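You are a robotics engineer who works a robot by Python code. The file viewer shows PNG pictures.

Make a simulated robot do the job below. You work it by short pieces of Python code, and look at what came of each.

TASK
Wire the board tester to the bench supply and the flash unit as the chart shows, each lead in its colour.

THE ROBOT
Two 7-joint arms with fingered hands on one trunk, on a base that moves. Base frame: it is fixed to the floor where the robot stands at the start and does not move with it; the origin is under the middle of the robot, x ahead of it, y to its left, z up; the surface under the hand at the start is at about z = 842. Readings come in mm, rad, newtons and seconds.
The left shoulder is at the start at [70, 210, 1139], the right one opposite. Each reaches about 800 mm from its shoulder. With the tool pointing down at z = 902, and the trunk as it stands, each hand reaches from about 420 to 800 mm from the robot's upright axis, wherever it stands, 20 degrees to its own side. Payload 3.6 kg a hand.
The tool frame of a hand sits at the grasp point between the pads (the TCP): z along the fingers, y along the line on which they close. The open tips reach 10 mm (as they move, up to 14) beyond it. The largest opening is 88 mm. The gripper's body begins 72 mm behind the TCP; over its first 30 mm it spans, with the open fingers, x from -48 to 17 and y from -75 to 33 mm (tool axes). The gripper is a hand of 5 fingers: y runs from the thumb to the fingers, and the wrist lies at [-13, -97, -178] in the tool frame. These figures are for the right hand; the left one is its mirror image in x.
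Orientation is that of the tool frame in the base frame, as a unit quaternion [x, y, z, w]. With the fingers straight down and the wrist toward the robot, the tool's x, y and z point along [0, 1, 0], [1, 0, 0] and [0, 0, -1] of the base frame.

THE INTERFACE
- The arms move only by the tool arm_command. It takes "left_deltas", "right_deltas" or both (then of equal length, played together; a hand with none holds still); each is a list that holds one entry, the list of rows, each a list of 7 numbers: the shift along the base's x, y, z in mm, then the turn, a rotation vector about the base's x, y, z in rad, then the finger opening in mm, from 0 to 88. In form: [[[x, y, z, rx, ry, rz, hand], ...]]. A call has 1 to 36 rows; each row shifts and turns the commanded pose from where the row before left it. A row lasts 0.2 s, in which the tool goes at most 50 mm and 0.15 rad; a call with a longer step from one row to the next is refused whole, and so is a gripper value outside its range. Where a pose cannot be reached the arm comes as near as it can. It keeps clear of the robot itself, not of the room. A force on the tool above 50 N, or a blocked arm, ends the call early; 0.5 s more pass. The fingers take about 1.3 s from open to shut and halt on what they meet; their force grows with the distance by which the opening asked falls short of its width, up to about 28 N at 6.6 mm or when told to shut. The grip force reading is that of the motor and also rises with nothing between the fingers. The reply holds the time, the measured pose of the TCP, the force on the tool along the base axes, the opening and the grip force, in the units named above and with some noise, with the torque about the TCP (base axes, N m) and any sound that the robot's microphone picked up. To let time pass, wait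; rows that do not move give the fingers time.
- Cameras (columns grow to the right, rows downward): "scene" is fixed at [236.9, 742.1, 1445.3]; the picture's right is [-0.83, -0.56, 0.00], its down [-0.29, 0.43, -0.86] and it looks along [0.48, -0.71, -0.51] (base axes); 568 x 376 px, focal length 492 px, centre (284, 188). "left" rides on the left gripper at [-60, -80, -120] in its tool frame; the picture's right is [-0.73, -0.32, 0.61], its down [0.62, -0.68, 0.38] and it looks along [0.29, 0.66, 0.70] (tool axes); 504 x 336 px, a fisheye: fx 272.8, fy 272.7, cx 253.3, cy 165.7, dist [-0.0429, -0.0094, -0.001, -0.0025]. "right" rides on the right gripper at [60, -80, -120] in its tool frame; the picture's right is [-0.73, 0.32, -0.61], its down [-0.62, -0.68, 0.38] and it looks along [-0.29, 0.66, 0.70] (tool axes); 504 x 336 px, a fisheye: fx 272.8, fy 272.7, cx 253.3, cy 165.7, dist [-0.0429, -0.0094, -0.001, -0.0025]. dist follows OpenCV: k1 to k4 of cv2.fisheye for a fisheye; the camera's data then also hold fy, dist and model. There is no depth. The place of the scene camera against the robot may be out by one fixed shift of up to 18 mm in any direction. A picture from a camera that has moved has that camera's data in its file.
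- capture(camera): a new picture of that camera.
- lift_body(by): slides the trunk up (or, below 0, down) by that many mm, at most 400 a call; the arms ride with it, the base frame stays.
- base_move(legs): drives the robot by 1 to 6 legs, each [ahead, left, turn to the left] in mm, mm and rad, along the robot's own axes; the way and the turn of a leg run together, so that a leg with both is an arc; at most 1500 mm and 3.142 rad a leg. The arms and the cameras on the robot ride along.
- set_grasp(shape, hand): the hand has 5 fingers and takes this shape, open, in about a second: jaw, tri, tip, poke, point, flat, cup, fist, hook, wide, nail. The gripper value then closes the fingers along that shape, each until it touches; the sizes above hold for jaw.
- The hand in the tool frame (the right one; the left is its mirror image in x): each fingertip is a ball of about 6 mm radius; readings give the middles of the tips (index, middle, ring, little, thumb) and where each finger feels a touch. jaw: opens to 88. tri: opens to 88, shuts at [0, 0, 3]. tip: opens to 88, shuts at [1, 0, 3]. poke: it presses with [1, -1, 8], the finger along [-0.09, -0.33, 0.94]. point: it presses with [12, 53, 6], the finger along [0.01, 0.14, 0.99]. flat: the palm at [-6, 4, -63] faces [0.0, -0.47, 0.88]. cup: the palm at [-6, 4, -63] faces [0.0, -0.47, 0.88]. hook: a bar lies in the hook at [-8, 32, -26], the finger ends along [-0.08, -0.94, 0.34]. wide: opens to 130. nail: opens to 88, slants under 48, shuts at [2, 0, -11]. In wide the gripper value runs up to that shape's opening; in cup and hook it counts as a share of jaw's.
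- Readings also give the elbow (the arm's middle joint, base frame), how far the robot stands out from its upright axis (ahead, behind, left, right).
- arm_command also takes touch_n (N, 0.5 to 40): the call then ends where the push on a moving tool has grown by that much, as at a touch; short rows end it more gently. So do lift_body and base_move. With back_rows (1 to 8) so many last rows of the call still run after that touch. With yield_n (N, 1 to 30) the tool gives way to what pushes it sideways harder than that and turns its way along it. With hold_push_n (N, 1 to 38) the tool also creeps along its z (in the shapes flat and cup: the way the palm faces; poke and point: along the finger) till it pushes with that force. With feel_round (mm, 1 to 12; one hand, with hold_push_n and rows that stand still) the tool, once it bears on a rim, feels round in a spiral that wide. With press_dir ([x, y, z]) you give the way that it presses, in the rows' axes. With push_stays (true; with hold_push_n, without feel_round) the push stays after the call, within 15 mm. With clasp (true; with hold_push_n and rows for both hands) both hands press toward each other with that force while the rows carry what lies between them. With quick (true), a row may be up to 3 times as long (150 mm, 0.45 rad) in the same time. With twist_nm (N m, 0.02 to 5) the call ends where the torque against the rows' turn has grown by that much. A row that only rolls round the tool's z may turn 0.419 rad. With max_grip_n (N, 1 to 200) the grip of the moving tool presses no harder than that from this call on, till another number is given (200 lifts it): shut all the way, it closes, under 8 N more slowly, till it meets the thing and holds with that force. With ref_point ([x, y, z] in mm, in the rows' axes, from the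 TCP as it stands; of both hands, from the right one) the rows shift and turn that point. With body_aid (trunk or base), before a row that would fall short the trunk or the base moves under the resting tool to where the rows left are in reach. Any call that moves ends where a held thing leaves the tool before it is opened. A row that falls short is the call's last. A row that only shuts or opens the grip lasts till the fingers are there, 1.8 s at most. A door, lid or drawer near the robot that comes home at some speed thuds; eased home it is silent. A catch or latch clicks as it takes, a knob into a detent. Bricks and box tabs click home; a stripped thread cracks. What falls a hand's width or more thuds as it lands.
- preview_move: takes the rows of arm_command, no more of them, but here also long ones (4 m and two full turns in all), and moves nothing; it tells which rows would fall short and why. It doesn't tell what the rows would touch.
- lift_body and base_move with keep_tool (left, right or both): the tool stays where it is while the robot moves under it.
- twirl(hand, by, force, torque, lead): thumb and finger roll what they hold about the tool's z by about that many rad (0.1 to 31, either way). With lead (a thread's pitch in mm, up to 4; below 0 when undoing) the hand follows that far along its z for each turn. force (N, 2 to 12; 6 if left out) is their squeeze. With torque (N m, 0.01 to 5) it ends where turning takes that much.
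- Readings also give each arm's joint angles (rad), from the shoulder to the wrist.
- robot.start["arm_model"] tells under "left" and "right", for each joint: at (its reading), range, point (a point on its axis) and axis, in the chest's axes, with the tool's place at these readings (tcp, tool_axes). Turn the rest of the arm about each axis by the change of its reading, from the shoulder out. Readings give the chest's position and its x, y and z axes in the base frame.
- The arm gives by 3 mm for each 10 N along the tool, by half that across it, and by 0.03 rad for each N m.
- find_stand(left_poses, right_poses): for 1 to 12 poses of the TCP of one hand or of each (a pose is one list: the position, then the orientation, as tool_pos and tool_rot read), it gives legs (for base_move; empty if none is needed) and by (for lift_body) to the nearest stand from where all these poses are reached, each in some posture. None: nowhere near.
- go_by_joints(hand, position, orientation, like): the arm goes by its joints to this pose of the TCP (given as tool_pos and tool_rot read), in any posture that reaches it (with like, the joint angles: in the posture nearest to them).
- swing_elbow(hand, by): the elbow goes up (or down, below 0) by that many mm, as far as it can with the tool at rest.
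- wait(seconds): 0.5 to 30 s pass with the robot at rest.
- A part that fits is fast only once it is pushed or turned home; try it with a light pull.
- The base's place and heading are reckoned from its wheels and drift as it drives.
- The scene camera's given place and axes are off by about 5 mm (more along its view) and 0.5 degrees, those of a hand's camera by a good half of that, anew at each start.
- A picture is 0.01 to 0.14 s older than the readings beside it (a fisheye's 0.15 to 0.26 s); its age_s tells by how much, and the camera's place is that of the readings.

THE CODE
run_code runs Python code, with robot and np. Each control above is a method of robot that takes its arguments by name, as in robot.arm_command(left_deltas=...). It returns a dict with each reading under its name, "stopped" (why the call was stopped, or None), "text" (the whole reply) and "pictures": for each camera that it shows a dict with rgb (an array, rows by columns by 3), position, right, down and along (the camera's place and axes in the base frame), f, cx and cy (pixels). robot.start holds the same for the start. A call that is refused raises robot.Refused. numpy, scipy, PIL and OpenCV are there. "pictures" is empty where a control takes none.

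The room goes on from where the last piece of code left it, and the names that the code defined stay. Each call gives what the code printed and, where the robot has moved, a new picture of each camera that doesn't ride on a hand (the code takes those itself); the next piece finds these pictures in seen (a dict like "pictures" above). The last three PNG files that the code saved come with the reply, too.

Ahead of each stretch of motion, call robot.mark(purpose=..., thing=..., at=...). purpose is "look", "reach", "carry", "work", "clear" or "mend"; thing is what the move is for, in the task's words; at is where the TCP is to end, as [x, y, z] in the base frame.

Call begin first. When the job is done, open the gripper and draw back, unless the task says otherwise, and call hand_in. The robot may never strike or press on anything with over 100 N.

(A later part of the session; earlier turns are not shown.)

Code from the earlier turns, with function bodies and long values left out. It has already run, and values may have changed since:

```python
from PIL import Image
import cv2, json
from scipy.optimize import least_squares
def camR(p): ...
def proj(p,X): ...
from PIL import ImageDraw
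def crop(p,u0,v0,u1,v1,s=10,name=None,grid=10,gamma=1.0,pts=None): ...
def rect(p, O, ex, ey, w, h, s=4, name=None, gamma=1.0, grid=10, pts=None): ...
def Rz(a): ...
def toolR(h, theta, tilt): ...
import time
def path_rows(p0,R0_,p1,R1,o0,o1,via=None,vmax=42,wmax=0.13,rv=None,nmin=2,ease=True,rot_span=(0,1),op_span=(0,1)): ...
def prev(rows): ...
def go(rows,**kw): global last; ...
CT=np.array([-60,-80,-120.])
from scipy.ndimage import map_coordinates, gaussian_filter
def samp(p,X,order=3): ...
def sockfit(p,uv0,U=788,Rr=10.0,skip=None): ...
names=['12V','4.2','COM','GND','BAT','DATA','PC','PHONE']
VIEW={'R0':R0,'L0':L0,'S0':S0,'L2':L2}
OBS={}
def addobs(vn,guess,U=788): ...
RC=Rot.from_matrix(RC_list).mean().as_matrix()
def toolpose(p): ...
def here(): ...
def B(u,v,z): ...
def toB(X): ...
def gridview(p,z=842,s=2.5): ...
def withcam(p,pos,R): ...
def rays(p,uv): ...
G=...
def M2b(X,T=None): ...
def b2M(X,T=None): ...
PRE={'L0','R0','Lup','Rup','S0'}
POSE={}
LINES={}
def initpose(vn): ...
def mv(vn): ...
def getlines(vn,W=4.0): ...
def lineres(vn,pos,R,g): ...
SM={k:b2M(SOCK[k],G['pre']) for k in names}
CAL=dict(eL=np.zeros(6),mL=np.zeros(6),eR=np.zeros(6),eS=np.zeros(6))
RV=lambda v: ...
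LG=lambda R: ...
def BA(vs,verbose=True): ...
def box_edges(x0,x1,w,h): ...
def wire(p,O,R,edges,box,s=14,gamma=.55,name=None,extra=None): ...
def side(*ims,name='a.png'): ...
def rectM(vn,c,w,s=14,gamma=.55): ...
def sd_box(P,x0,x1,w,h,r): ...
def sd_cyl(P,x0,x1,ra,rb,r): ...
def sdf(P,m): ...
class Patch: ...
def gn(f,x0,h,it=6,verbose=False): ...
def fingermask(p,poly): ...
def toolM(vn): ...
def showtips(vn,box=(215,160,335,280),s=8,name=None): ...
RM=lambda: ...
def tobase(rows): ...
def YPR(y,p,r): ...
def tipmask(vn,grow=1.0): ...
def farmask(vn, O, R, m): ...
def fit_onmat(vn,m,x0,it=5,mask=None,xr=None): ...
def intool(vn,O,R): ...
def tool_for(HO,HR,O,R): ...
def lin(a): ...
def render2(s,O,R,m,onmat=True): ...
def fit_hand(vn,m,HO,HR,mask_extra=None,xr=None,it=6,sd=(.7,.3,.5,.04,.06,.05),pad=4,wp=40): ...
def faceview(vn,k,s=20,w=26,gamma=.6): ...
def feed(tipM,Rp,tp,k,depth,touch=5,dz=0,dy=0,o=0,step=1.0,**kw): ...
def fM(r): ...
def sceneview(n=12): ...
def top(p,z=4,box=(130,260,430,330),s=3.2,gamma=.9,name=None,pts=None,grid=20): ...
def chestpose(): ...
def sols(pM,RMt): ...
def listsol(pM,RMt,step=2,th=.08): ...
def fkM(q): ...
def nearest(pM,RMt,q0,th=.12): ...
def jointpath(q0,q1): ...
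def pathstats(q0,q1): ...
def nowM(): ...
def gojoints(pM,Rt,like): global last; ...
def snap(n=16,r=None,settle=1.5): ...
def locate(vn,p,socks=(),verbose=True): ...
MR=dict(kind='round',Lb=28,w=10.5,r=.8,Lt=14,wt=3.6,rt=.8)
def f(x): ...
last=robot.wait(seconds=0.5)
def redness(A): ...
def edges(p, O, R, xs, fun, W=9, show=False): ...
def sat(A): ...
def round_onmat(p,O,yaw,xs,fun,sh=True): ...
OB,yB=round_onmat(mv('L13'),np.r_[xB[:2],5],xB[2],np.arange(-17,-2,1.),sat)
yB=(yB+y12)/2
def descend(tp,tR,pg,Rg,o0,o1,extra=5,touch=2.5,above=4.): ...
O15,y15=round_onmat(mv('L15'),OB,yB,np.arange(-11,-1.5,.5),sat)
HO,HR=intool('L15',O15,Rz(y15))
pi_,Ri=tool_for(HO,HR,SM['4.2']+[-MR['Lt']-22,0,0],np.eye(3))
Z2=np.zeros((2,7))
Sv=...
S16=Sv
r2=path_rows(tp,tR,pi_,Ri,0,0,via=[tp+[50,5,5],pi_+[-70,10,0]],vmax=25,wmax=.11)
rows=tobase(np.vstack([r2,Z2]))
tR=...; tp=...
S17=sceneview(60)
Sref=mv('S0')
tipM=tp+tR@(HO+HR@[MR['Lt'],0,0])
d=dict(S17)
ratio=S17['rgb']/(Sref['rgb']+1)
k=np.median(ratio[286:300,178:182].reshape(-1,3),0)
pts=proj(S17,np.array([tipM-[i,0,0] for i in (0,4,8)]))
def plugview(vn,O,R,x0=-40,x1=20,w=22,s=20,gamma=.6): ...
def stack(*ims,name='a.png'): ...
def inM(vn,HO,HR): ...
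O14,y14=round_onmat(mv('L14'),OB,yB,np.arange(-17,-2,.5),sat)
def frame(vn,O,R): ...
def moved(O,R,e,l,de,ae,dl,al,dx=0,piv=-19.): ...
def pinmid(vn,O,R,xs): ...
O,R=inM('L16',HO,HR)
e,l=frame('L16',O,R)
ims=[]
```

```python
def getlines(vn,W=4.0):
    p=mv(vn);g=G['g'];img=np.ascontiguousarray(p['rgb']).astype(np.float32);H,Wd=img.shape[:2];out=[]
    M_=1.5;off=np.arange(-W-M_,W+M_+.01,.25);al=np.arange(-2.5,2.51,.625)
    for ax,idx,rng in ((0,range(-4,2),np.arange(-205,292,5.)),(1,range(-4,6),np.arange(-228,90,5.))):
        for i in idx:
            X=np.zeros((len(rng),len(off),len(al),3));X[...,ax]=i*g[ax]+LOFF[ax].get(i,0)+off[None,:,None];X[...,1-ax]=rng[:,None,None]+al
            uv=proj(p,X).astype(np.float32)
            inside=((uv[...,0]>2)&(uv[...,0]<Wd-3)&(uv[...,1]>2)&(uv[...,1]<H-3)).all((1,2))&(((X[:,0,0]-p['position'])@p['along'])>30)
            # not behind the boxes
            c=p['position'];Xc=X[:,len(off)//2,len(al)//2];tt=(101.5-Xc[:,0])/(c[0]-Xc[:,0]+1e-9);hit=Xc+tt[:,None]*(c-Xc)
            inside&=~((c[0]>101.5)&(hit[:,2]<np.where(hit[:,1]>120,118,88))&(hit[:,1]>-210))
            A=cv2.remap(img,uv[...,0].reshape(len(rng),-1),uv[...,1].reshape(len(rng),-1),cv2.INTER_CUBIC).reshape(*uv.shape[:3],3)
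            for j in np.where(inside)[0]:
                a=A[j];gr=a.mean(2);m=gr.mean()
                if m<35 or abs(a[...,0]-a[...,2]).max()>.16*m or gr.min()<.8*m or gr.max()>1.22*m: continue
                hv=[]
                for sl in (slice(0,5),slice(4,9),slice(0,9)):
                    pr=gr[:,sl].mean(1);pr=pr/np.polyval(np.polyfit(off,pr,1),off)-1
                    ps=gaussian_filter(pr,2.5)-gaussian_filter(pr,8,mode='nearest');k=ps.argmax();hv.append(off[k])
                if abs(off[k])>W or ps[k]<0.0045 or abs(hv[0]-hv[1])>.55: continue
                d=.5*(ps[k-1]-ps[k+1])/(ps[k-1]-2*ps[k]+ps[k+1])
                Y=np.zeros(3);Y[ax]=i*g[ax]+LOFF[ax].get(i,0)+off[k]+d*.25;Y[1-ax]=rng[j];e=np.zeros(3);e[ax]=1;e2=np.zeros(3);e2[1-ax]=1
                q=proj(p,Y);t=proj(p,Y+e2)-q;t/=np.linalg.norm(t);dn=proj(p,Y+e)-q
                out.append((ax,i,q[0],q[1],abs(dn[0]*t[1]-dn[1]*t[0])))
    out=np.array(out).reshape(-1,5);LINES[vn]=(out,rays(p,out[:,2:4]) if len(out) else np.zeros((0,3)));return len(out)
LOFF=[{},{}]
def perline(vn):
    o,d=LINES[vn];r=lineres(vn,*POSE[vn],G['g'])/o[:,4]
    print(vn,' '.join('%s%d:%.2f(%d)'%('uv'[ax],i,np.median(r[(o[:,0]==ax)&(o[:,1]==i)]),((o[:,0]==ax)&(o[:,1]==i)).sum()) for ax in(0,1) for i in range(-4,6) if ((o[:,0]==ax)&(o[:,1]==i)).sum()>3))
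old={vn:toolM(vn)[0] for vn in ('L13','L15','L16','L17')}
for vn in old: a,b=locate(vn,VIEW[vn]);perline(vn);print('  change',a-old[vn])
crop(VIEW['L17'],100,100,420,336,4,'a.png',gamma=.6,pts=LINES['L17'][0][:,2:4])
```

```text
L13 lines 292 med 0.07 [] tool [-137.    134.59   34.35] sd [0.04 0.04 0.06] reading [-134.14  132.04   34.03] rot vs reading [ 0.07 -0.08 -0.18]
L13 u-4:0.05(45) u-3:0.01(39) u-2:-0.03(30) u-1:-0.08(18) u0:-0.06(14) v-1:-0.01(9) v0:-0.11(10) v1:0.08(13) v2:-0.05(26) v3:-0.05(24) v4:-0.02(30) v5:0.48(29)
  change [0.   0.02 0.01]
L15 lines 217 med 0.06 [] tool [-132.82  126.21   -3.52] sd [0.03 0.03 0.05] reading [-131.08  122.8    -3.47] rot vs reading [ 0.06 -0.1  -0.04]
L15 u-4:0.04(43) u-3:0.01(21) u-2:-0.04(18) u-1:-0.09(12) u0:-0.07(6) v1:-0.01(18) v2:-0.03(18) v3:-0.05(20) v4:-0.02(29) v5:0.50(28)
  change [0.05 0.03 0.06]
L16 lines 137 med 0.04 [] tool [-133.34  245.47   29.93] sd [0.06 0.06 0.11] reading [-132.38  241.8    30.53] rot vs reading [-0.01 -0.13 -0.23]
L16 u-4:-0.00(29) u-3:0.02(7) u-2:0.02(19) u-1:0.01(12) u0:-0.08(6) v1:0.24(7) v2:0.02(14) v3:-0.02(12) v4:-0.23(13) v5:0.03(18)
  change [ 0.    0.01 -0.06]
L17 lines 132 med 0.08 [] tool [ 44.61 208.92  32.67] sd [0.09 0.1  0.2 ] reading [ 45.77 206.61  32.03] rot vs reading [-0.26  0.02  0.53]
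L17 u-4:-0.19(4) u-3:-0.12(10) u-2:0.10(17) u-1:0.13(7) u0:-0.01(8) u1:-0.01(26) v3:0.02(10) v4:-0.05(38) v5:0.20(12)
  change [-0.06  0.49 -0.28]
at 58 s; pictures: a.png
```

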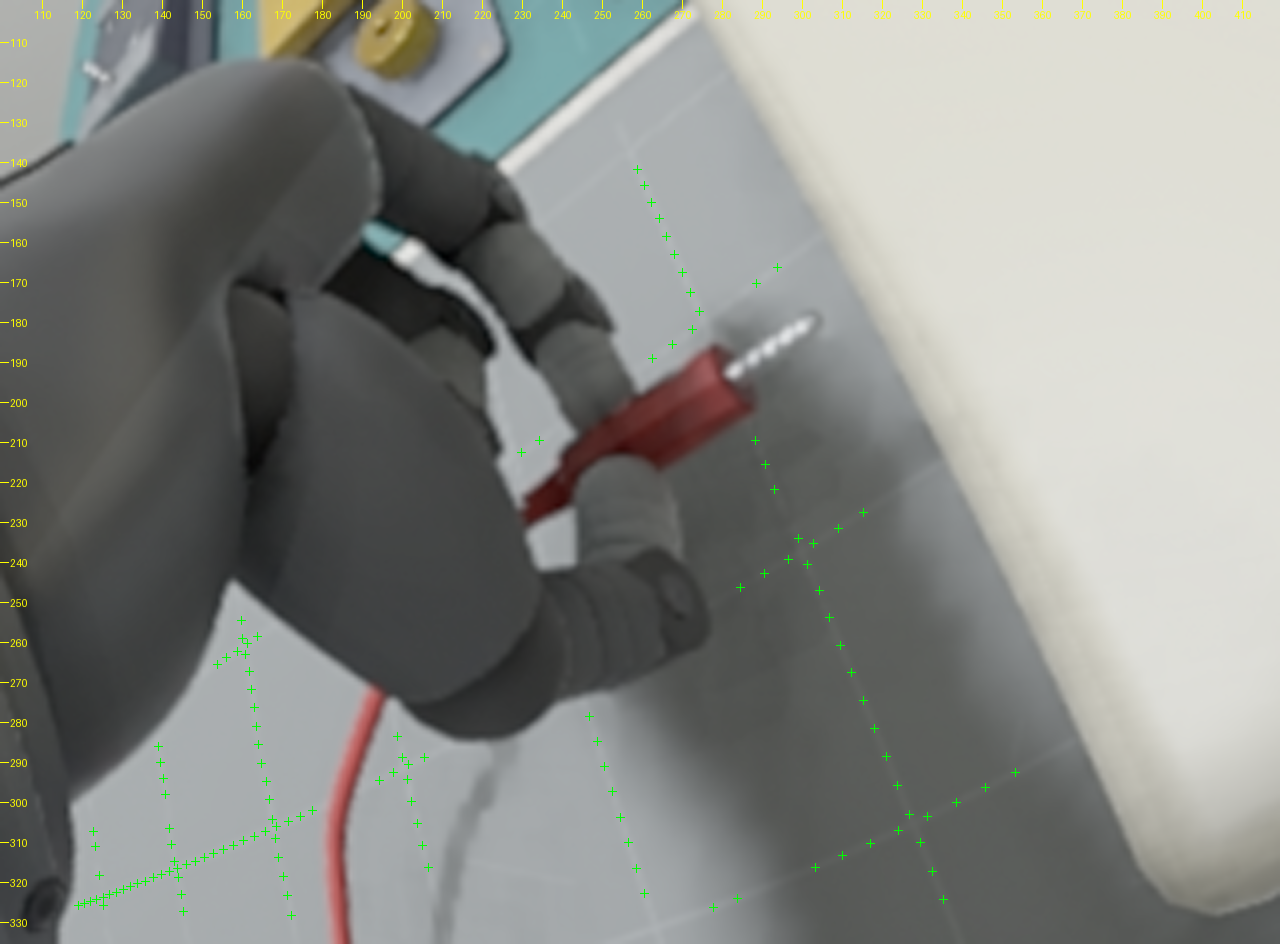

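```python
LO=np.zeros((2,10))
def lineres(vn,pos,R,g,lo=None):
    lo=LO if lo is None else lo;o,d=LINES[vn]
    if not len(o): return np.zeros(0)
    D=d@R.T;X=pos+D*(-pos[2]/D[:,2])[:,None];ax=o[:,0].astype(int)
    return (X[np.arange(len(o)),ax]-o[:,1]*g[ax]-lo[ax,o[:,1].astype(int)+4])*o[:,4]
STALE={'L11','L12'}
from scipy.sparse import lil_matrix
def BA(vs,verbose=True):
    global LO
    x0=np.r_[G['g'],G['post'],G['pre'],np.concatenate([CAL[k] for k in('eL','mL','eR','eS')]),np.concatenate([SM[k] for k in names]),LO.ravel(),np.zeros(6*len(vs))];NG=78
    base={vn:POSE[vn] for vn in vs};gR={vn:camR(VIEW[vn]) for vn in vs}
    ob={vn:[k for k in names if (vn,k) in OBS] for vn in vs};orr={vn:rays(VIEW[vn],np.array([OBS[vn,k] for k in ob[vn]])) if ob[vn] else None for vn in vs}
    def un(x):
        ps={vn:(base[vn][0]+x[NG+6*i:NG+3+6*i],RV(x[NG+3+6*i:NG+6+6*i]/200)@base[vn][1]) for i,vn in enumerate(vs)}
        return x[:2],x[2:6],x[6:10],x[10:34].reshape(4,6),x[34:58].reshape(8,3),x[58:78].reshape(2,10),ps
    def f(x,parts=False):
        g,post,pre,c,S,lo,ps=un(x);r=[];info={}
        for vn in vs:
            pos,R=ps[vn];p=VIEW[vn];T=pre if vn in PRE else post;k_=10 if vn in STALE else 1
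            lr=lineres(vn,pos,R,g,lo);z=lr/.25;r.append(np.sign(z)*np.sqrt(np.log1p(z*z))*.6);sr=np.zeros(0)
            if ob[vn]:
                d=(S[[names.index(k) for k in ob[vn]]]-pos)@R;d/=np.linalg.norm(d,axis=1)[:,None];sr=((d-orr[vn])*p['f']).ravel();z=sr/.25;r.append(np.sign(z)*np.sqrt(np.log1p(z*z))*2.5)
            pb=M2b(pos,T);Rb=Rz(T[3])@R;e=c[{'L':0,'R':2,'S':3}[vn[0]]]
            e1=Rb.T@(p['position']-pb)-e[:3];e2=LG(Rb.T@gR[vn])-e[3:]/200
            r.append(e1/1.5/k_);r.append(e2/.003/k_);e3=e4=np.zeros(3)
            if 'tp' in p:
                tR=Rb@RV(c[1,3:]/200).T@RC.T;tp=pb-tR@(CT+c[1,:3]);e3=p['tp']-tp;e4=LG(p['tR']@tR.T);r.append(e3/1.5/k_);r.append(e4/.003/k_)
            info[vn]=(len(lr),np.median(abs(lr)) if len(lr) else 0,abs(sr).max() if len(sr) else 0,e1,np.degrees(e2),e3)
        r+= [c[0,:3]/2,c[0,3:]/200/.004,(c[1,:3]-[-.4,-2.2,-2.3])/.6,c[1,3:]/200/.004,c[2,:3]/2,c[2,3:]/200/.004,c[3,:3]/15,c[3,3:]/200/.009,(pre[:3]-post[:3])/[15,15,.3],[(pre[3]-post[3])/.02],(S[:,2]-S[:,2].mean())/.1,(S[:,0]-S[:,0].mean())/.15,[(g[0]-g[1])/.5],lo.ravel()/.3,[(S[0,1]-S[2,1]-110)/.15,(S[3,1]-S[5,1]-110)/.15]]
        return info if parts else np.concatenate(r)
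    s=least_squares(f,x0,x_scale=np.r_[1,1,1,1,1,.005,1,1,1,.005,np.ones(len(x0)-10)],max_nfev=15)
    g,post,pre,c,S,lo,ps=un(s.x);G.update(g=g,post=post,pre=pre);POSE.update(ps);LO=lo.copy()
    for ax in (0,1): LOFF[ax]={i:LO[ax,i+4] for i in range(-4,6)}
    for i,k in enumerate(('eL','mL','eR','eS')): CAL[k]=c[i]
    for i,k in enumerate(names): SM[k]=S[i]
    if verbose:
        for vn,i in f(s.x,True).items(): print(vn,i[0],'%.2f %.2f'%i[1:3],*i[3:])
        print(g,post[:3],np.degrees(post[3]),pre[:3],np.degrees(pre[3]));print(c);print(S);print(LO)
vs=['L0','R0','L2','L3','Lup','Rup','S0','L4','L6','L8','L11','L12','L13','L14','L15','L16','L17']
for vn in vs: getlines(vn,1.5)
cam15=POSE['L15'];t0=time.time();BA(vs);print(time.time()-t0)
```

```text
L0 907 0.06 0.06 [ 1.2  -1.32 -0.71] [ 0.01 -0.02  0.06] [-0.37  0.72  0.43]
R0 712 0.06 0.10 [-0.31 -0.03 -0.66] [ 0.03 -0.04  0.02] [0. 0. 0.]
L2 498 0.07 0.04 [ 0.15  0.9  -1.58] [-0.08 -0.15 -0.03] [-2.39  0.9   1.85]
L3 293 0.08 0.03 [-0.44  0.    0.2 ] [-0.06  0.01 -0.03] [ 0.11 -0.34 -0.98]
Lup 716 0.07 0.06 [-0.02  0.15  0.07] [ 0.02 -0.11 -0.05] [0. 0. 0.]
Rup 745 0.07 0.09 [-0.24 -1.02  0.34] [0.02 0.   0.09] [0. 0. 0.]
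S0 876 0.05 0.09 [-0.01 -0.1   0.01] [ 0.04  0.02 -0.03] [0. 0. 0.]
L4 226 0.08 0.03 [-0.37 -0.49  0.88] [-0.05 -0.05  0.04] [ 0.55  0.93 -0.53]
L6 234 0.06 0.00 [ 0.29 -0.51  0.54] [ 0.03 -0.01  0.05] [-0.95 -0.51  0.3 ]
L8 190 0.06 0.00 [ 0.28 -0.79  0.34] [-0.03  0.07  0.02] [-0.87  0.22 -0.26]
L11 550 0.05 0.00 [-0.66  0.18  0.72] [-0.55  0.32  0.14] [-0.38  0.03  0.28]
L12 434 0.05 0.00 [ 2.55  0.05 -3.64] [2.03 0.72 0.83] [-5.26  3.44  1.94]
L13 286 0.05 0.00 [0.36 0.76 1.91] [ 0.02 -0.05 -0.01] [ 0.26  0.98 -0.11]
L14 220 0.05 0.00 [-0.22 -0.21  0.56] [-0.11  0.04 -0.06] [ 0.52 -0.31 -0.23]
L15 216 0.05 0.00 [-1.47  0.66  0.41] [-0.09 -0.02 -0.03] [-0.62 -0.21  0.15]
L16 136 0.05 0.00 [-0.74  0.22 -0.7 ] [-0.05 -0.08 -0.09] [ 0.19 -0.16  0.7 ]
L17 133 0.07 0.00 [ 0.49  0.56 -0.32] [0.26 0.2  0.24] [ 1.46  0.45 -0.92]
[49.42 49.28] [679.49 125.39 841.27] 15.494461392991772 [677.58 130.36 841.31] 16.286384207342405
[[ -0.83  -0.14   2.8   -0.7   -0.92   0.76]
 [ -0.91  -1.99  -2.23   0.93   1.29  -0.75]
 [ -0.98  -1.87  -0.57   0.35  -0.25   0.7 ]
 [ -0.64 -10.09   1.16   1.3    0.5   -0.82]]
[[ 101.46  264.56   41.74]
 [ 101.43  209.58   41.7 ]
 [ 101.42  154.58   41.73]
 [ 101.39   69.78   41.73]
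 [ 101.39   14.81   41.73]
 [ 101.37  -40.09   41.7 ]
 [ 101.39 -124.11   41.69]
 [ 101.29 -176.     41.73]]
[[-0.03 -0.01  0.02  0.07 -0.05  0.01 -0.   -0.   -0.    0.  ]
 [ 0.02  0.1   0.01  0.03 -0.1   0.01 -0.11 -0.15 -0.15  0.33]]
20.226290702819824
at 58 s; pictures: none, as the robot has not moved
```

```python
O15,y15=round_onmat(mv('L15'),O15,y15,np.arange(-11,-1.5,.5),sat)
y15=y15+np.radians(1.0);HO,HR=intool('L15',O15,Rz(y15))
def report(vn,O,R,fun=sat,xs=np.arange(-11,-.9,2.),Lt=13.5):
    o,e=edges(mv(vn),O,R,xs,fun);sg=np.sign(e@R[:,1]);print(vn,'body mid',o[:,1]*sg,'w',o[:,2]);print('   pin ridge',[float(round(off[F.argmax()],1)) for off,F in (pinmid(vn,O,R,np.arange(a,a+Lt/3-.5,.5)) for a in(0,Lt/3,2*Lt/3))])
for vn in ('L15','L17'): report(vn,*inM(vn,HO,HR))
O,R=inM('L17',HO,HR);e,l=frame('L17',O,R);O17,R17=moved(O,R,e,l,-2.0,-.025,-.3,0,dx=.4);report('L17',O17,R17)
tipM=O17+R17[:,0]*13.5;tp,tR=toolM('L17');print(tipM,R17[:,0],SM['4.2'])
plugview('L17',O17,R17,w=16).save('a.png')
```

```text
axis [-145.65  142.17    5.  ] 129.37485227497547 width 9.80 scatter 0.04
L15 body mid [ 0.25  0.15  0.05  0.05  0.05 -0.15] w [10.3  9.9  9.9  9.7  9.7  9.9]
   pin ridge [0.2, 0.3, 0.3]
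L17 body mid [-2.2  -2.3  -2.35 -2.4  -2.35 -2.45] w [ 9.8  9.8  9.5  9.4  9.9 10.1]
   pin ridge [-1.8, -1.9, -2.3]
L17 body mid [ 0.   -0.05 -0.15  0.    0.1  -0.15] w [ 9.8  9.7  9.5  9.6 10.  10.1]
   pin ridge [0.7, 0.6, 0.4]
[ 79.81 206.3   39.36] [ 1.    0.01 -0.02] [101.43 209.58  41.7 ]
at 58 s; pictures: a.png
```

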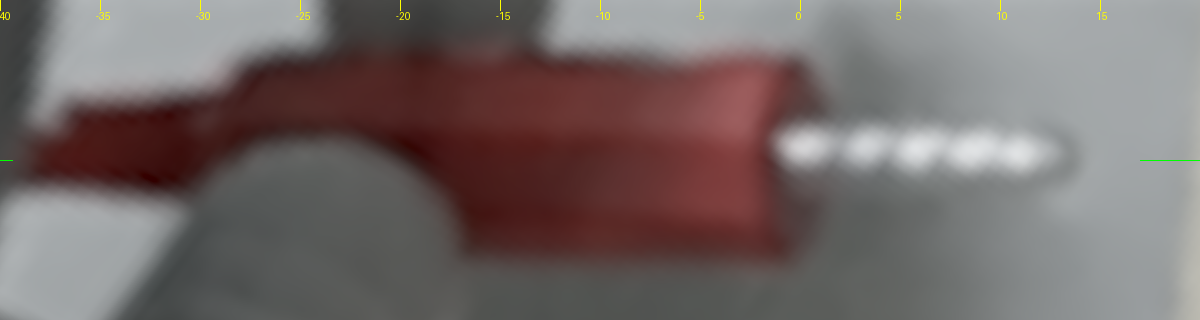

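```python
HO,HR=intool('L17',O17+e*.2,R17);tipM=tipM+e*.2
robot.mark(purpose='work',thing='first plug of the red lead into 4.2 V',at=M2b(tp+[34,3,2]).tolist())
feed(tipM,R17,tp,'4.2',13,touch=3);print(fM(last),last['left_fingertips'])
tp,tR=locate('L18',snap(16,settle=0));print('tip',tp+tR@(HO+HR@[13.5,0,0]));side(crop(VIEW['L17'],220,150,320,250,7,gamma=.55),crop(VIEW['L18'],220,150,320,250,7,gamma=.55))
```

```text
corr [17.83  3.51  1.36] [ 0.01 -1.38 -0.62] 21
preview: every row is in reach
{'time_s': 60.6, 'stopped': "stopped in row 12 (left hand): the force on the tool changed by as much as was asked; the commanded pose now lies on the row's line, as far along as the tool got", 'tool_pos': [690.0, 347.3, 874.4], 'tool_rot': [-0.158, 0.987, 0.002, 0.01], 'ft_force': [-2.2, -1.1, 0.0], 'wrist_torque': [0.05, 0.01, -0.03], 'opening': 4.3, 'grip_force': 11.7, 'joint angles': [0.775, 1.426, -1.963, 0.969, -1.682, 0.808, -0.878], 'robot x, y, heading': [194.7, -233.0, -0.503], 'chest position': [196.8, -232.5, 1337.1]}
  > left_touch: [[-1.6, 2.6, -8.9], -, -, -, [-2.6, -6.1, -10.8]]
  > left joints allow a turn about the tool's z of: [0.873, -0.524]
  > stopped in row 12 (left hand): the force on the tool changed by as much as was asked; the commanded pose now lies on the row's line, as far along as the tool got
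[-2.41 -0.47  0.  ] [[-3.2, 5.3, -10.7], [6.7, -1.9, -48.4], [20.9, -3.9, -54.7], [31.0, -4.6, -58.8], [-2.5, -10.9, -11.6]]
L18 lines 73 med 0.05 [] tool [ 68.95 210.41  33.18] sd [0.59 0.41 0.81] reading [ 69.41 211.03  33.13] rot vs reading [-0.04 -0.11 -0.08]
tip [105.22 208.21  41.29]
at 61 s; pictures: scene, a.png
```

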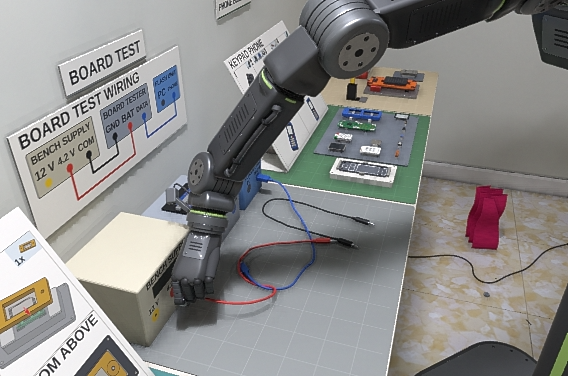

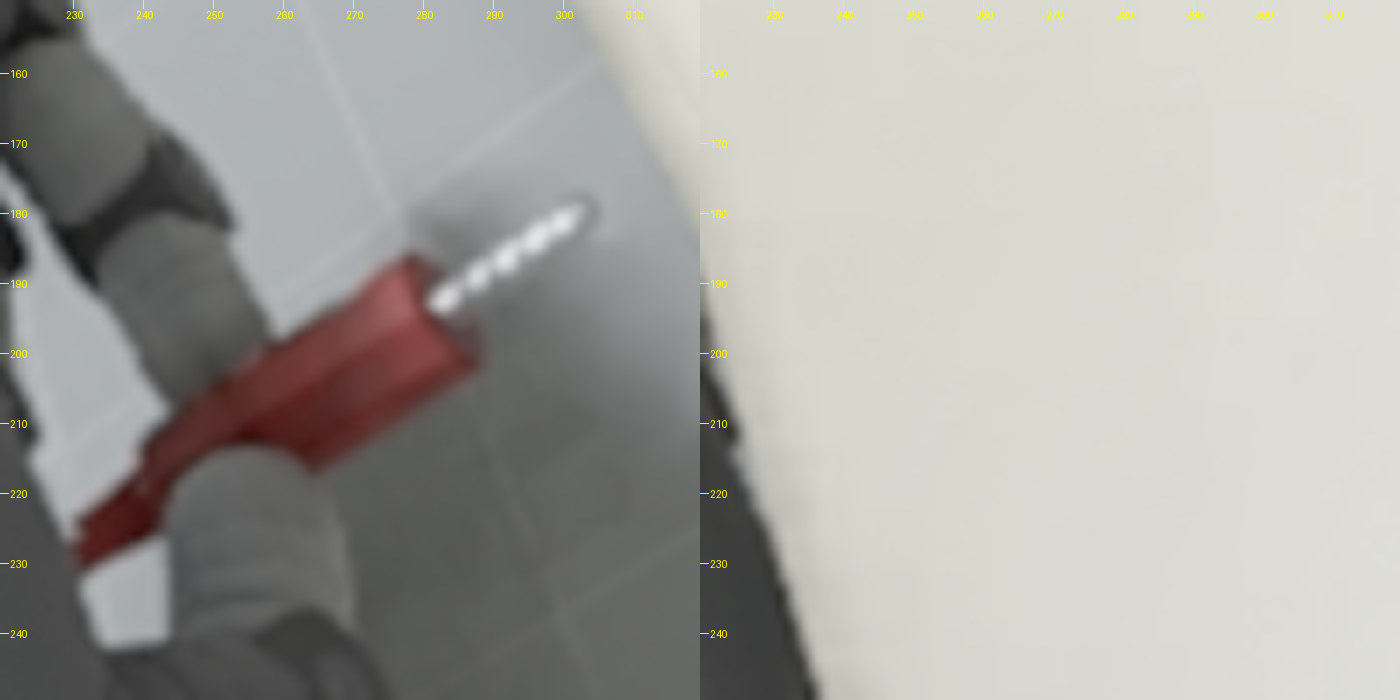

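```python
pA=np.array(last['left_tool_pos'])
go(tobase([[.9,0,0,0,0,0,0]]*18),touch_n=8);print(fM(last),last['left_fingertips'],(np.array(last['left_tool_pos'])-pA)@RM())
Sv=sceneview(20);crop(Sv,155,265,225,325,12,'a.png',gamma=.7)
```

```text
{'time_s': 63.7, 'stopped': "stopped in row 13 (left hand): the force on the tool changed by as much as was asked; the commanded pose now lies on the row's line, as far along as the tool got", 'tool_pos': [694.7, 349.2, 874.1], 'tool_rot': [-0.159, 0.987, 0.002, 0.011], 'ft_force': [-5.8, -1.8, 0.4], 'wrist_torque': [0.05, -0.09, -0.02], 'opening': 4.3, 'grip_force': 11.8, 'joint angles': [0.768, 1.403, -1.955, 0.916, -1.651, 0.813, -0.918], 'robot x, y, heading': [194.8, -233.0, -0.503], 'chest position': [195.4, -232.9, 1335.2]}
  > left_touch: [[-1.8, 2.2, -9.1], -, -, -, [-2.2, -7.3, -10.5]]
  > left joints allow a turn about the tool's z of: [0.873, -0.349]
  > stopped in row 13 (left hand): the force on the tool changed by as much as was asked; the commanded pose now lies on the row's line, as far along as the tool got
[-6.07 -0.19  0.4 ] [[-3.2, 5.3, -10.7], [6.7, -1.9, -48.4], [20.9, -3.9, -54.7], [31.0, -4.6, -58.8], [-1.4, -10.9, -11.5]] [ 5.04  0.58 -0.3 ]
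at 64 s; pictures: scene, a.png
```

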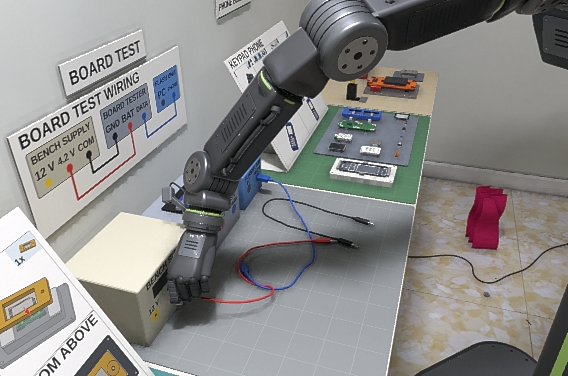

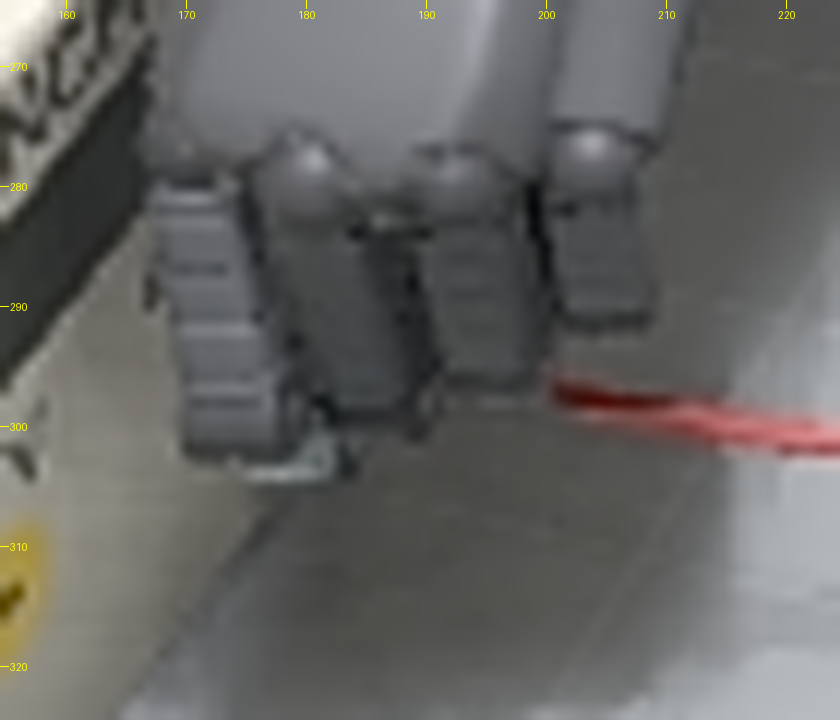

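```python
go(tobase([[.9,0,0,0,0,0,0]]*14),touch_n=9,max_grip_n=15);print(fM(last),last['left_fingertips'],(np.array(last['left_tool_pos'])-pA)@RM())
tp,tR=locate('L19',snap(16,settle=0));crop(VIEW['L19'],100,130,300,336,4,'b.png',gamma=.6)
Sv=sceneview(20);crop(Sv,155,265,225,325,12,'a.png',gamma=.7)
```

```text
{'time_s': 66.9, 'stopped': "stopped in row 13 (left hand): the force on the tool changed by as much as was asked; the commanded pose now lies on the row's line, as far along as the tool got", 'tool_pos': [701.5, 351.6, 875.2], 'tool_rot': [-0.158, 0.987, 0.003, 0.01], 'ft_force': [-8.2, -2.0, 1.7], 'wrist_torque': [0.02, -0.12, 0.01], 'opening': 4.3, 'grip_force': 15.0, 'joint angles': [0.757, 1.377, -1.946, 0.86, -1.614, 0.813, -0.958], 'robot x, y, heading': [194.8, -233.0, -0.503], 'chest position': [194.9, -233.0, 1336.2]}
  > left_touch: [[-2.1, 3.2, -8.6], -, -, -, [-0.2, -6.7, -10.3]]
  > left joints allow a turn about the tool's z of: [0.873, -0.349]
  > heard: snap
  > stopped in row 13 (left hand): the force on the tool changed by as much as was asked; the commanded pose now lies on the row's line, as far along as the tool got
[-8.44  0.26  1.7 ] [[-2.7, 7.3, -9.9], [6.7, -1.9, -48.4], [20.9, -3.9, -54.7], [31.0, -4.6, -58.8], [0.1, -10.0, -11.5]] [12.23  1.07  0.8 ]
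L19 lines 54 med 0.06 [] tool [ 82.4  211.5   33.61] sd [0.73 0.55 0.89] reading [ 81.64 212.11  33.93] rot vs reading [-0.04 -0.14  0.07]
at 67 s; pictures: scene, b.png, a.png
```

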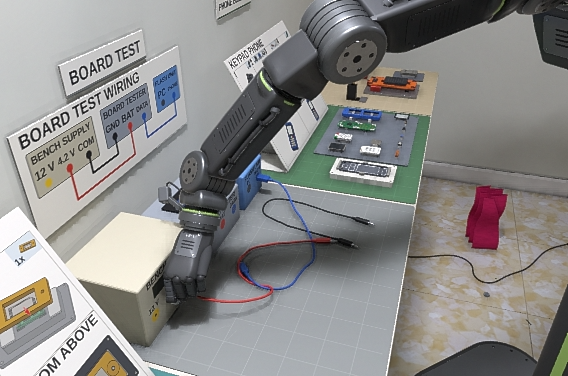

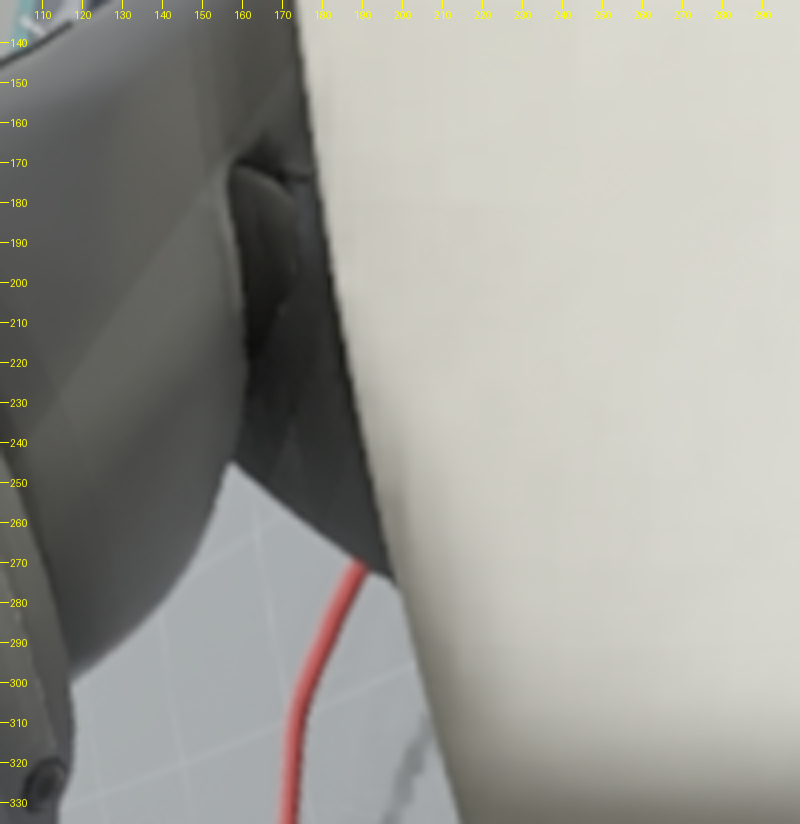

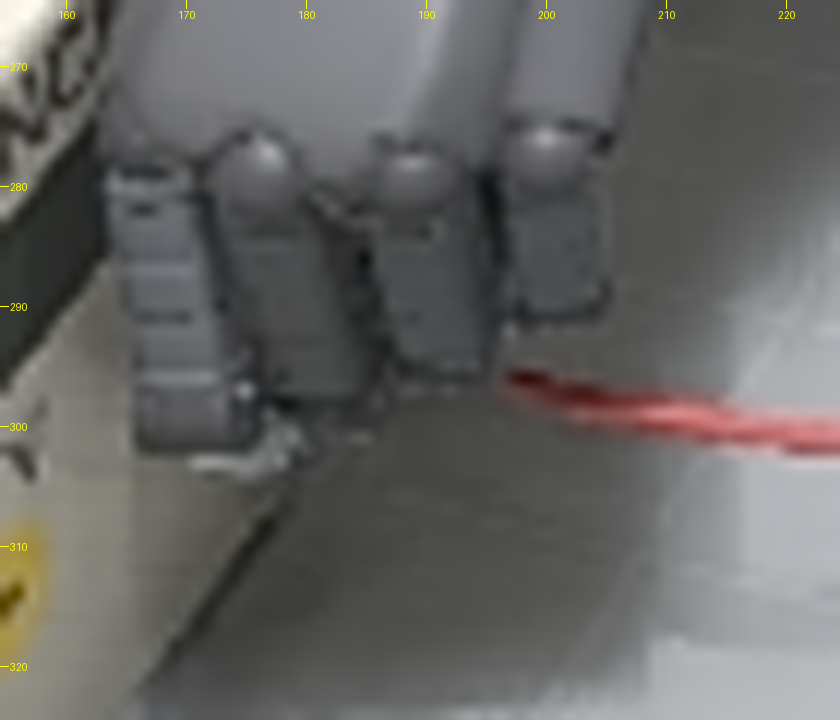

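```python
pA=np.array(last['left_tool_pos'])
go(tobase([[-1.6,0,0,0,0,0,0]]*3+[[-.7,0,0,0,0,0,0]]*6+[[0,0,0,0,0,0,0]]*2),touch_n=10.5);print(fM(last),last['left_fingertips'],(np.array(last['left_tool_pos'])-pA)@RM())
Sv=sceneview(20);top(Sv,name='c.png',box=(130,260,400,330),s=3.4)
```

```text
{'time_s': 69.2, 'stopped': None, 'tool_pos': [698.2, 349.8, 873.1], 'tool_rot': [-0.158, 0.987, 0.002, 0.009], 'ft_force': [6.4, 2.8, 0.6], 'wrist_torque': [-0.03, 0.04, -0.05], 'opening': 4.4, 'grip_force': 15.1, 'joint angles': [0.768, 1.408, -1.946, 0.925, -1.66, 0.815, -0.915], 'robot x, y, heading': [194.8, -233.0, -0.503], 'chest position': [199.1, -230.9, 1336.3]}
  > left_mean force: [6.35, 2.8, 0.93]
  > left_touch: [[-1.7, 3.3, -8.4], -, -, -, [-2.7, -7.2, -11.4]]
  > right_mean force: [-0.27, 0.0, 0.06]
  > left joints allow a turn about the tool's z of: [0.873, -0.349]
[6.87 1.   0.93] [[-3.0, 6.5, -9.8], [6.7, -1.9, -48.4], [20.9, -3.9, -54.7], [31.0, -4.6, -58.8], [-3.2, -11.1, -11.8]] [-3.66 -0.85 -2.1 ]
at 69 s; pictures: scene, c.png
```

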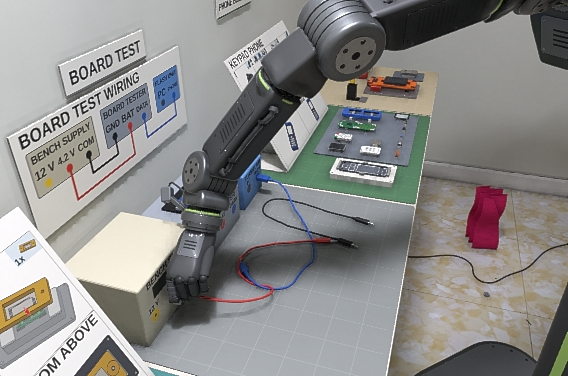

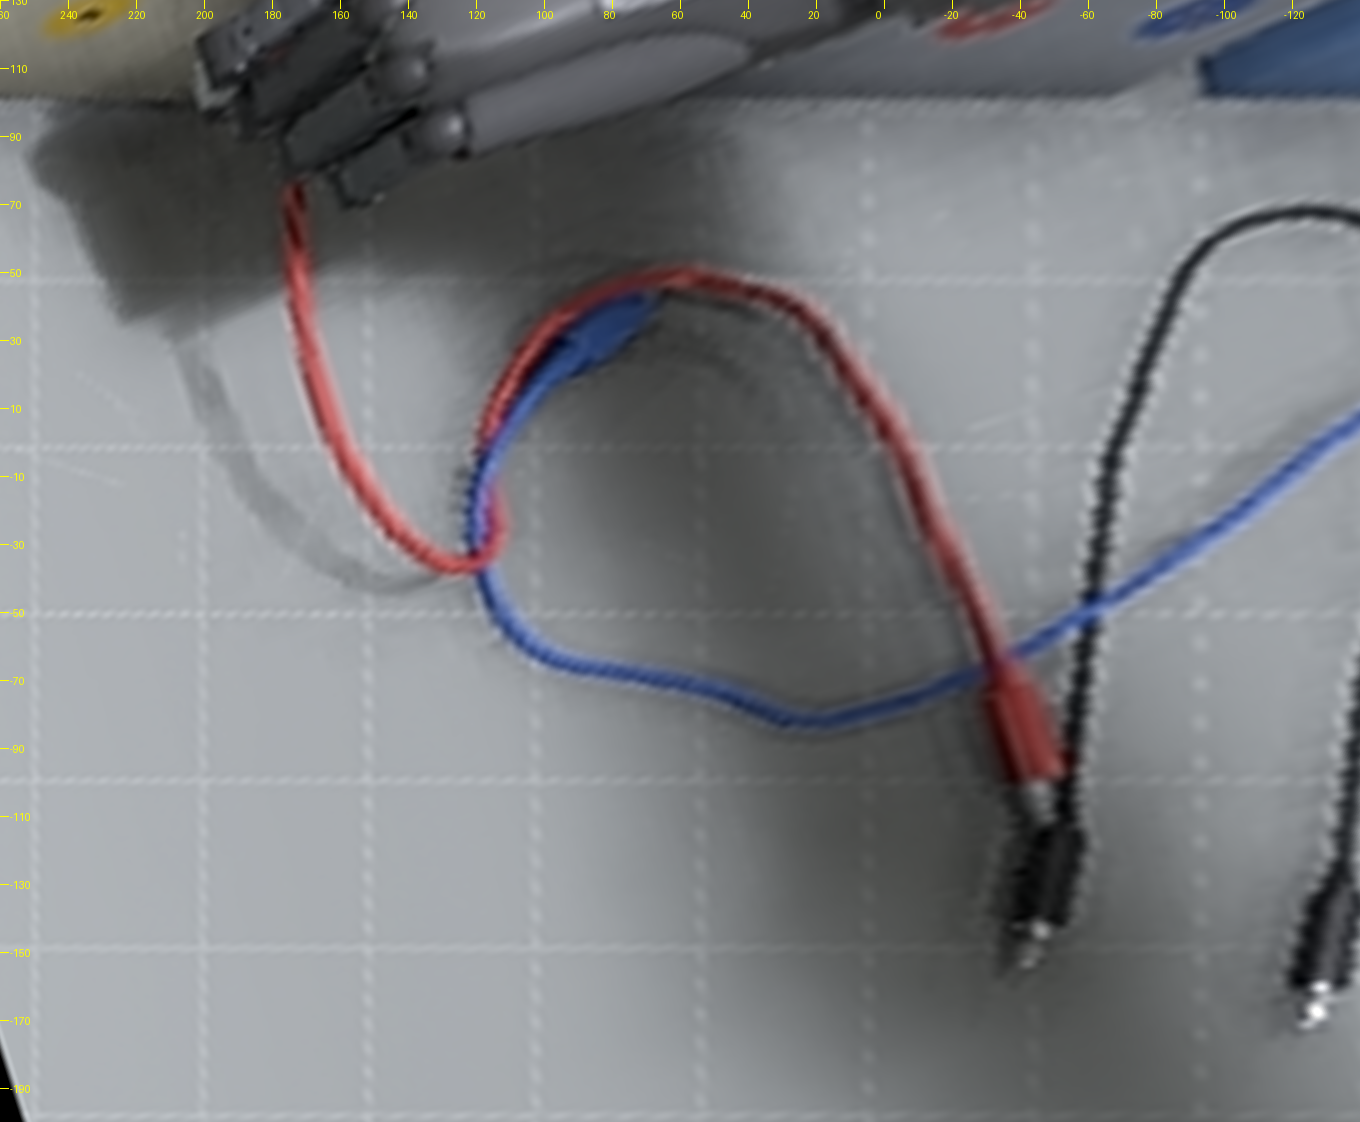

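```python
go(tobase([[2,0,0,0,0,0,0]]*3+[[0,0,0,0,0,0,0]]*2),max_grip_n=15);print(fM(last),(np.array(last['left_tool_pos'])-pA)@RM())
robot.mark(purpose='clear',thing='first plug of the red lead',at=M2b([60,200,90]).tolist())
go(tobase([[-1.5,0,0,0,0,0,24]]));print(last['left_fingertips'])
tp,tR=nowM();print(tp)
r0=np.array([[-2,0,8,0,0,0,24],[-4,0,12,0,0,0,24]]);p1=tp+r0[:,:3].sum(0)
P_=np.array([15,85,50.]);Rt=toolR('left',-42,0)
r1=path_rows(p1,tR,P_,Rt,24,24,via=[p1+[-35,-15,45]],vmax=30,rot_span=(.3,1));rows=tobase(np.vstack([r0,r1,Z2*[1,1,1,1,1,1,0]+[0,0,0,0,0,0,24]]))
still=lambda o,n=2:np.array([[0,0,0,0,0,0,o]]*n,float)
if prev(rows):
    robot.mark(purpose='reach',thing='small plug of the blue lead',at=M2b([28,82,0]).tolist())
    go(rows);tp,tR=locate('L20',snap(20,settle=.5));crop(VIEW['L20'],0,0,504,336,3,'a.png',grid=20,gamma=.7)
    top(mv('L20'),4,(70,130,110,100),10,.6,'b.png',grid=10)
```

```text
{'time_s': 70.3, 'stopped': None, 'tool_pos': [699.4, 350.1, 874.8], 'tool_rot': [-0.158, 0.987, 0.002, 0.009], 'ft_force': [-3.2, -1.1, 0.5], 'wrist_torque': [0.0, -0.05, -0.02], 'opening': 4.3, 'grip_force': 14.7, 'joint angles': [0.761, 1.389, -1.944, 0.888, -1.635, 0.817, -0.942], 'robot x, y, heading': [194.6, -233.0, -0.503], 'chest position': [197.0, -232.2, 1336.8]}
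  > left_mean force: [-2.52, -0.88, 0.09]
  > left_touch: [[-1.4, 2.4, -10.3], -, -, -, [-1.7, -6.6, -11.2]]
  > right_mean force: [-0.22, 0.0, -0.07]
  > left joints allow a turn about the tool's z of: [0.873, -0.349]
[-2.66 -0.17  0.09] [-2.42 -0.88 -0.4 ]
{'time_s': 71.1, 'stopped': None, 'tool_pos': [699.6, 348.9, 875.0], 'tool_rot': [-0.158, 0.987, 0.001, 0.009], 'ft_force': [-0.4, 0.1, 0.3], 'wrist_torque': [0.0, 0.02, -0.02], 'opening': 11.2, 'grip_force': 0.1, 'joint angles': [0.761, 1.393, -1.944, 0.895, -1.639, 0.817, -0.935], 'robot x, y, heading': [194.8, -232.9, -0.503], 'chest position': [197.6, -231.3, 1336.8]}
  > left joints allow a turn about the tool's z of: [0.873, -0.349]
[[-3.1, 10.1, -9.7], [6.7, -1.9, -48.4], [20.9, -3.9, -54.7], [31.0, -4.6, -58.8], [-2.3, -14.1, -11.9]]
[ 79.16 210.92  33.2 ]
preview: every row is in reach
{'time_s': 74.7, 'stopped': None, 'tool_pos': [670.0, 211.2, 890.2], 'tool_rot': [0.229, 0.973, 0.001, 0.0], 'ft_force': [0.1, 0.3, 0.1], 'wrist_torque': [-0.02, -0.01, 0.0], 'opening': 24.4, 'grip_force': 0.1, 'joint angles': [0.766, 1.667, -1.874, 1.758, -2.656, 0.874, -0.611], 'robot x, y, heading': [194.8, -233.0, -0.503], 'chest position': [197.1, -231.5, 1336.8]}
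  > left_mean force: [0.21, 0.05, 0.26]
  > right_mean force: [0.16, 0.35, -0.12]
  > left joints allow a turn about the tool's z of: [0.175, -2.443]
L20 lines 243 med 0.05 [] tool [14.77 84.23 49.94] sd [0.06 0.06 0.07] reading [13.77 85.22 48.93] rot vs reading [-0.07 -0.03 -0.04]
at 75 s; pictures: scene, a.png, b.png
```

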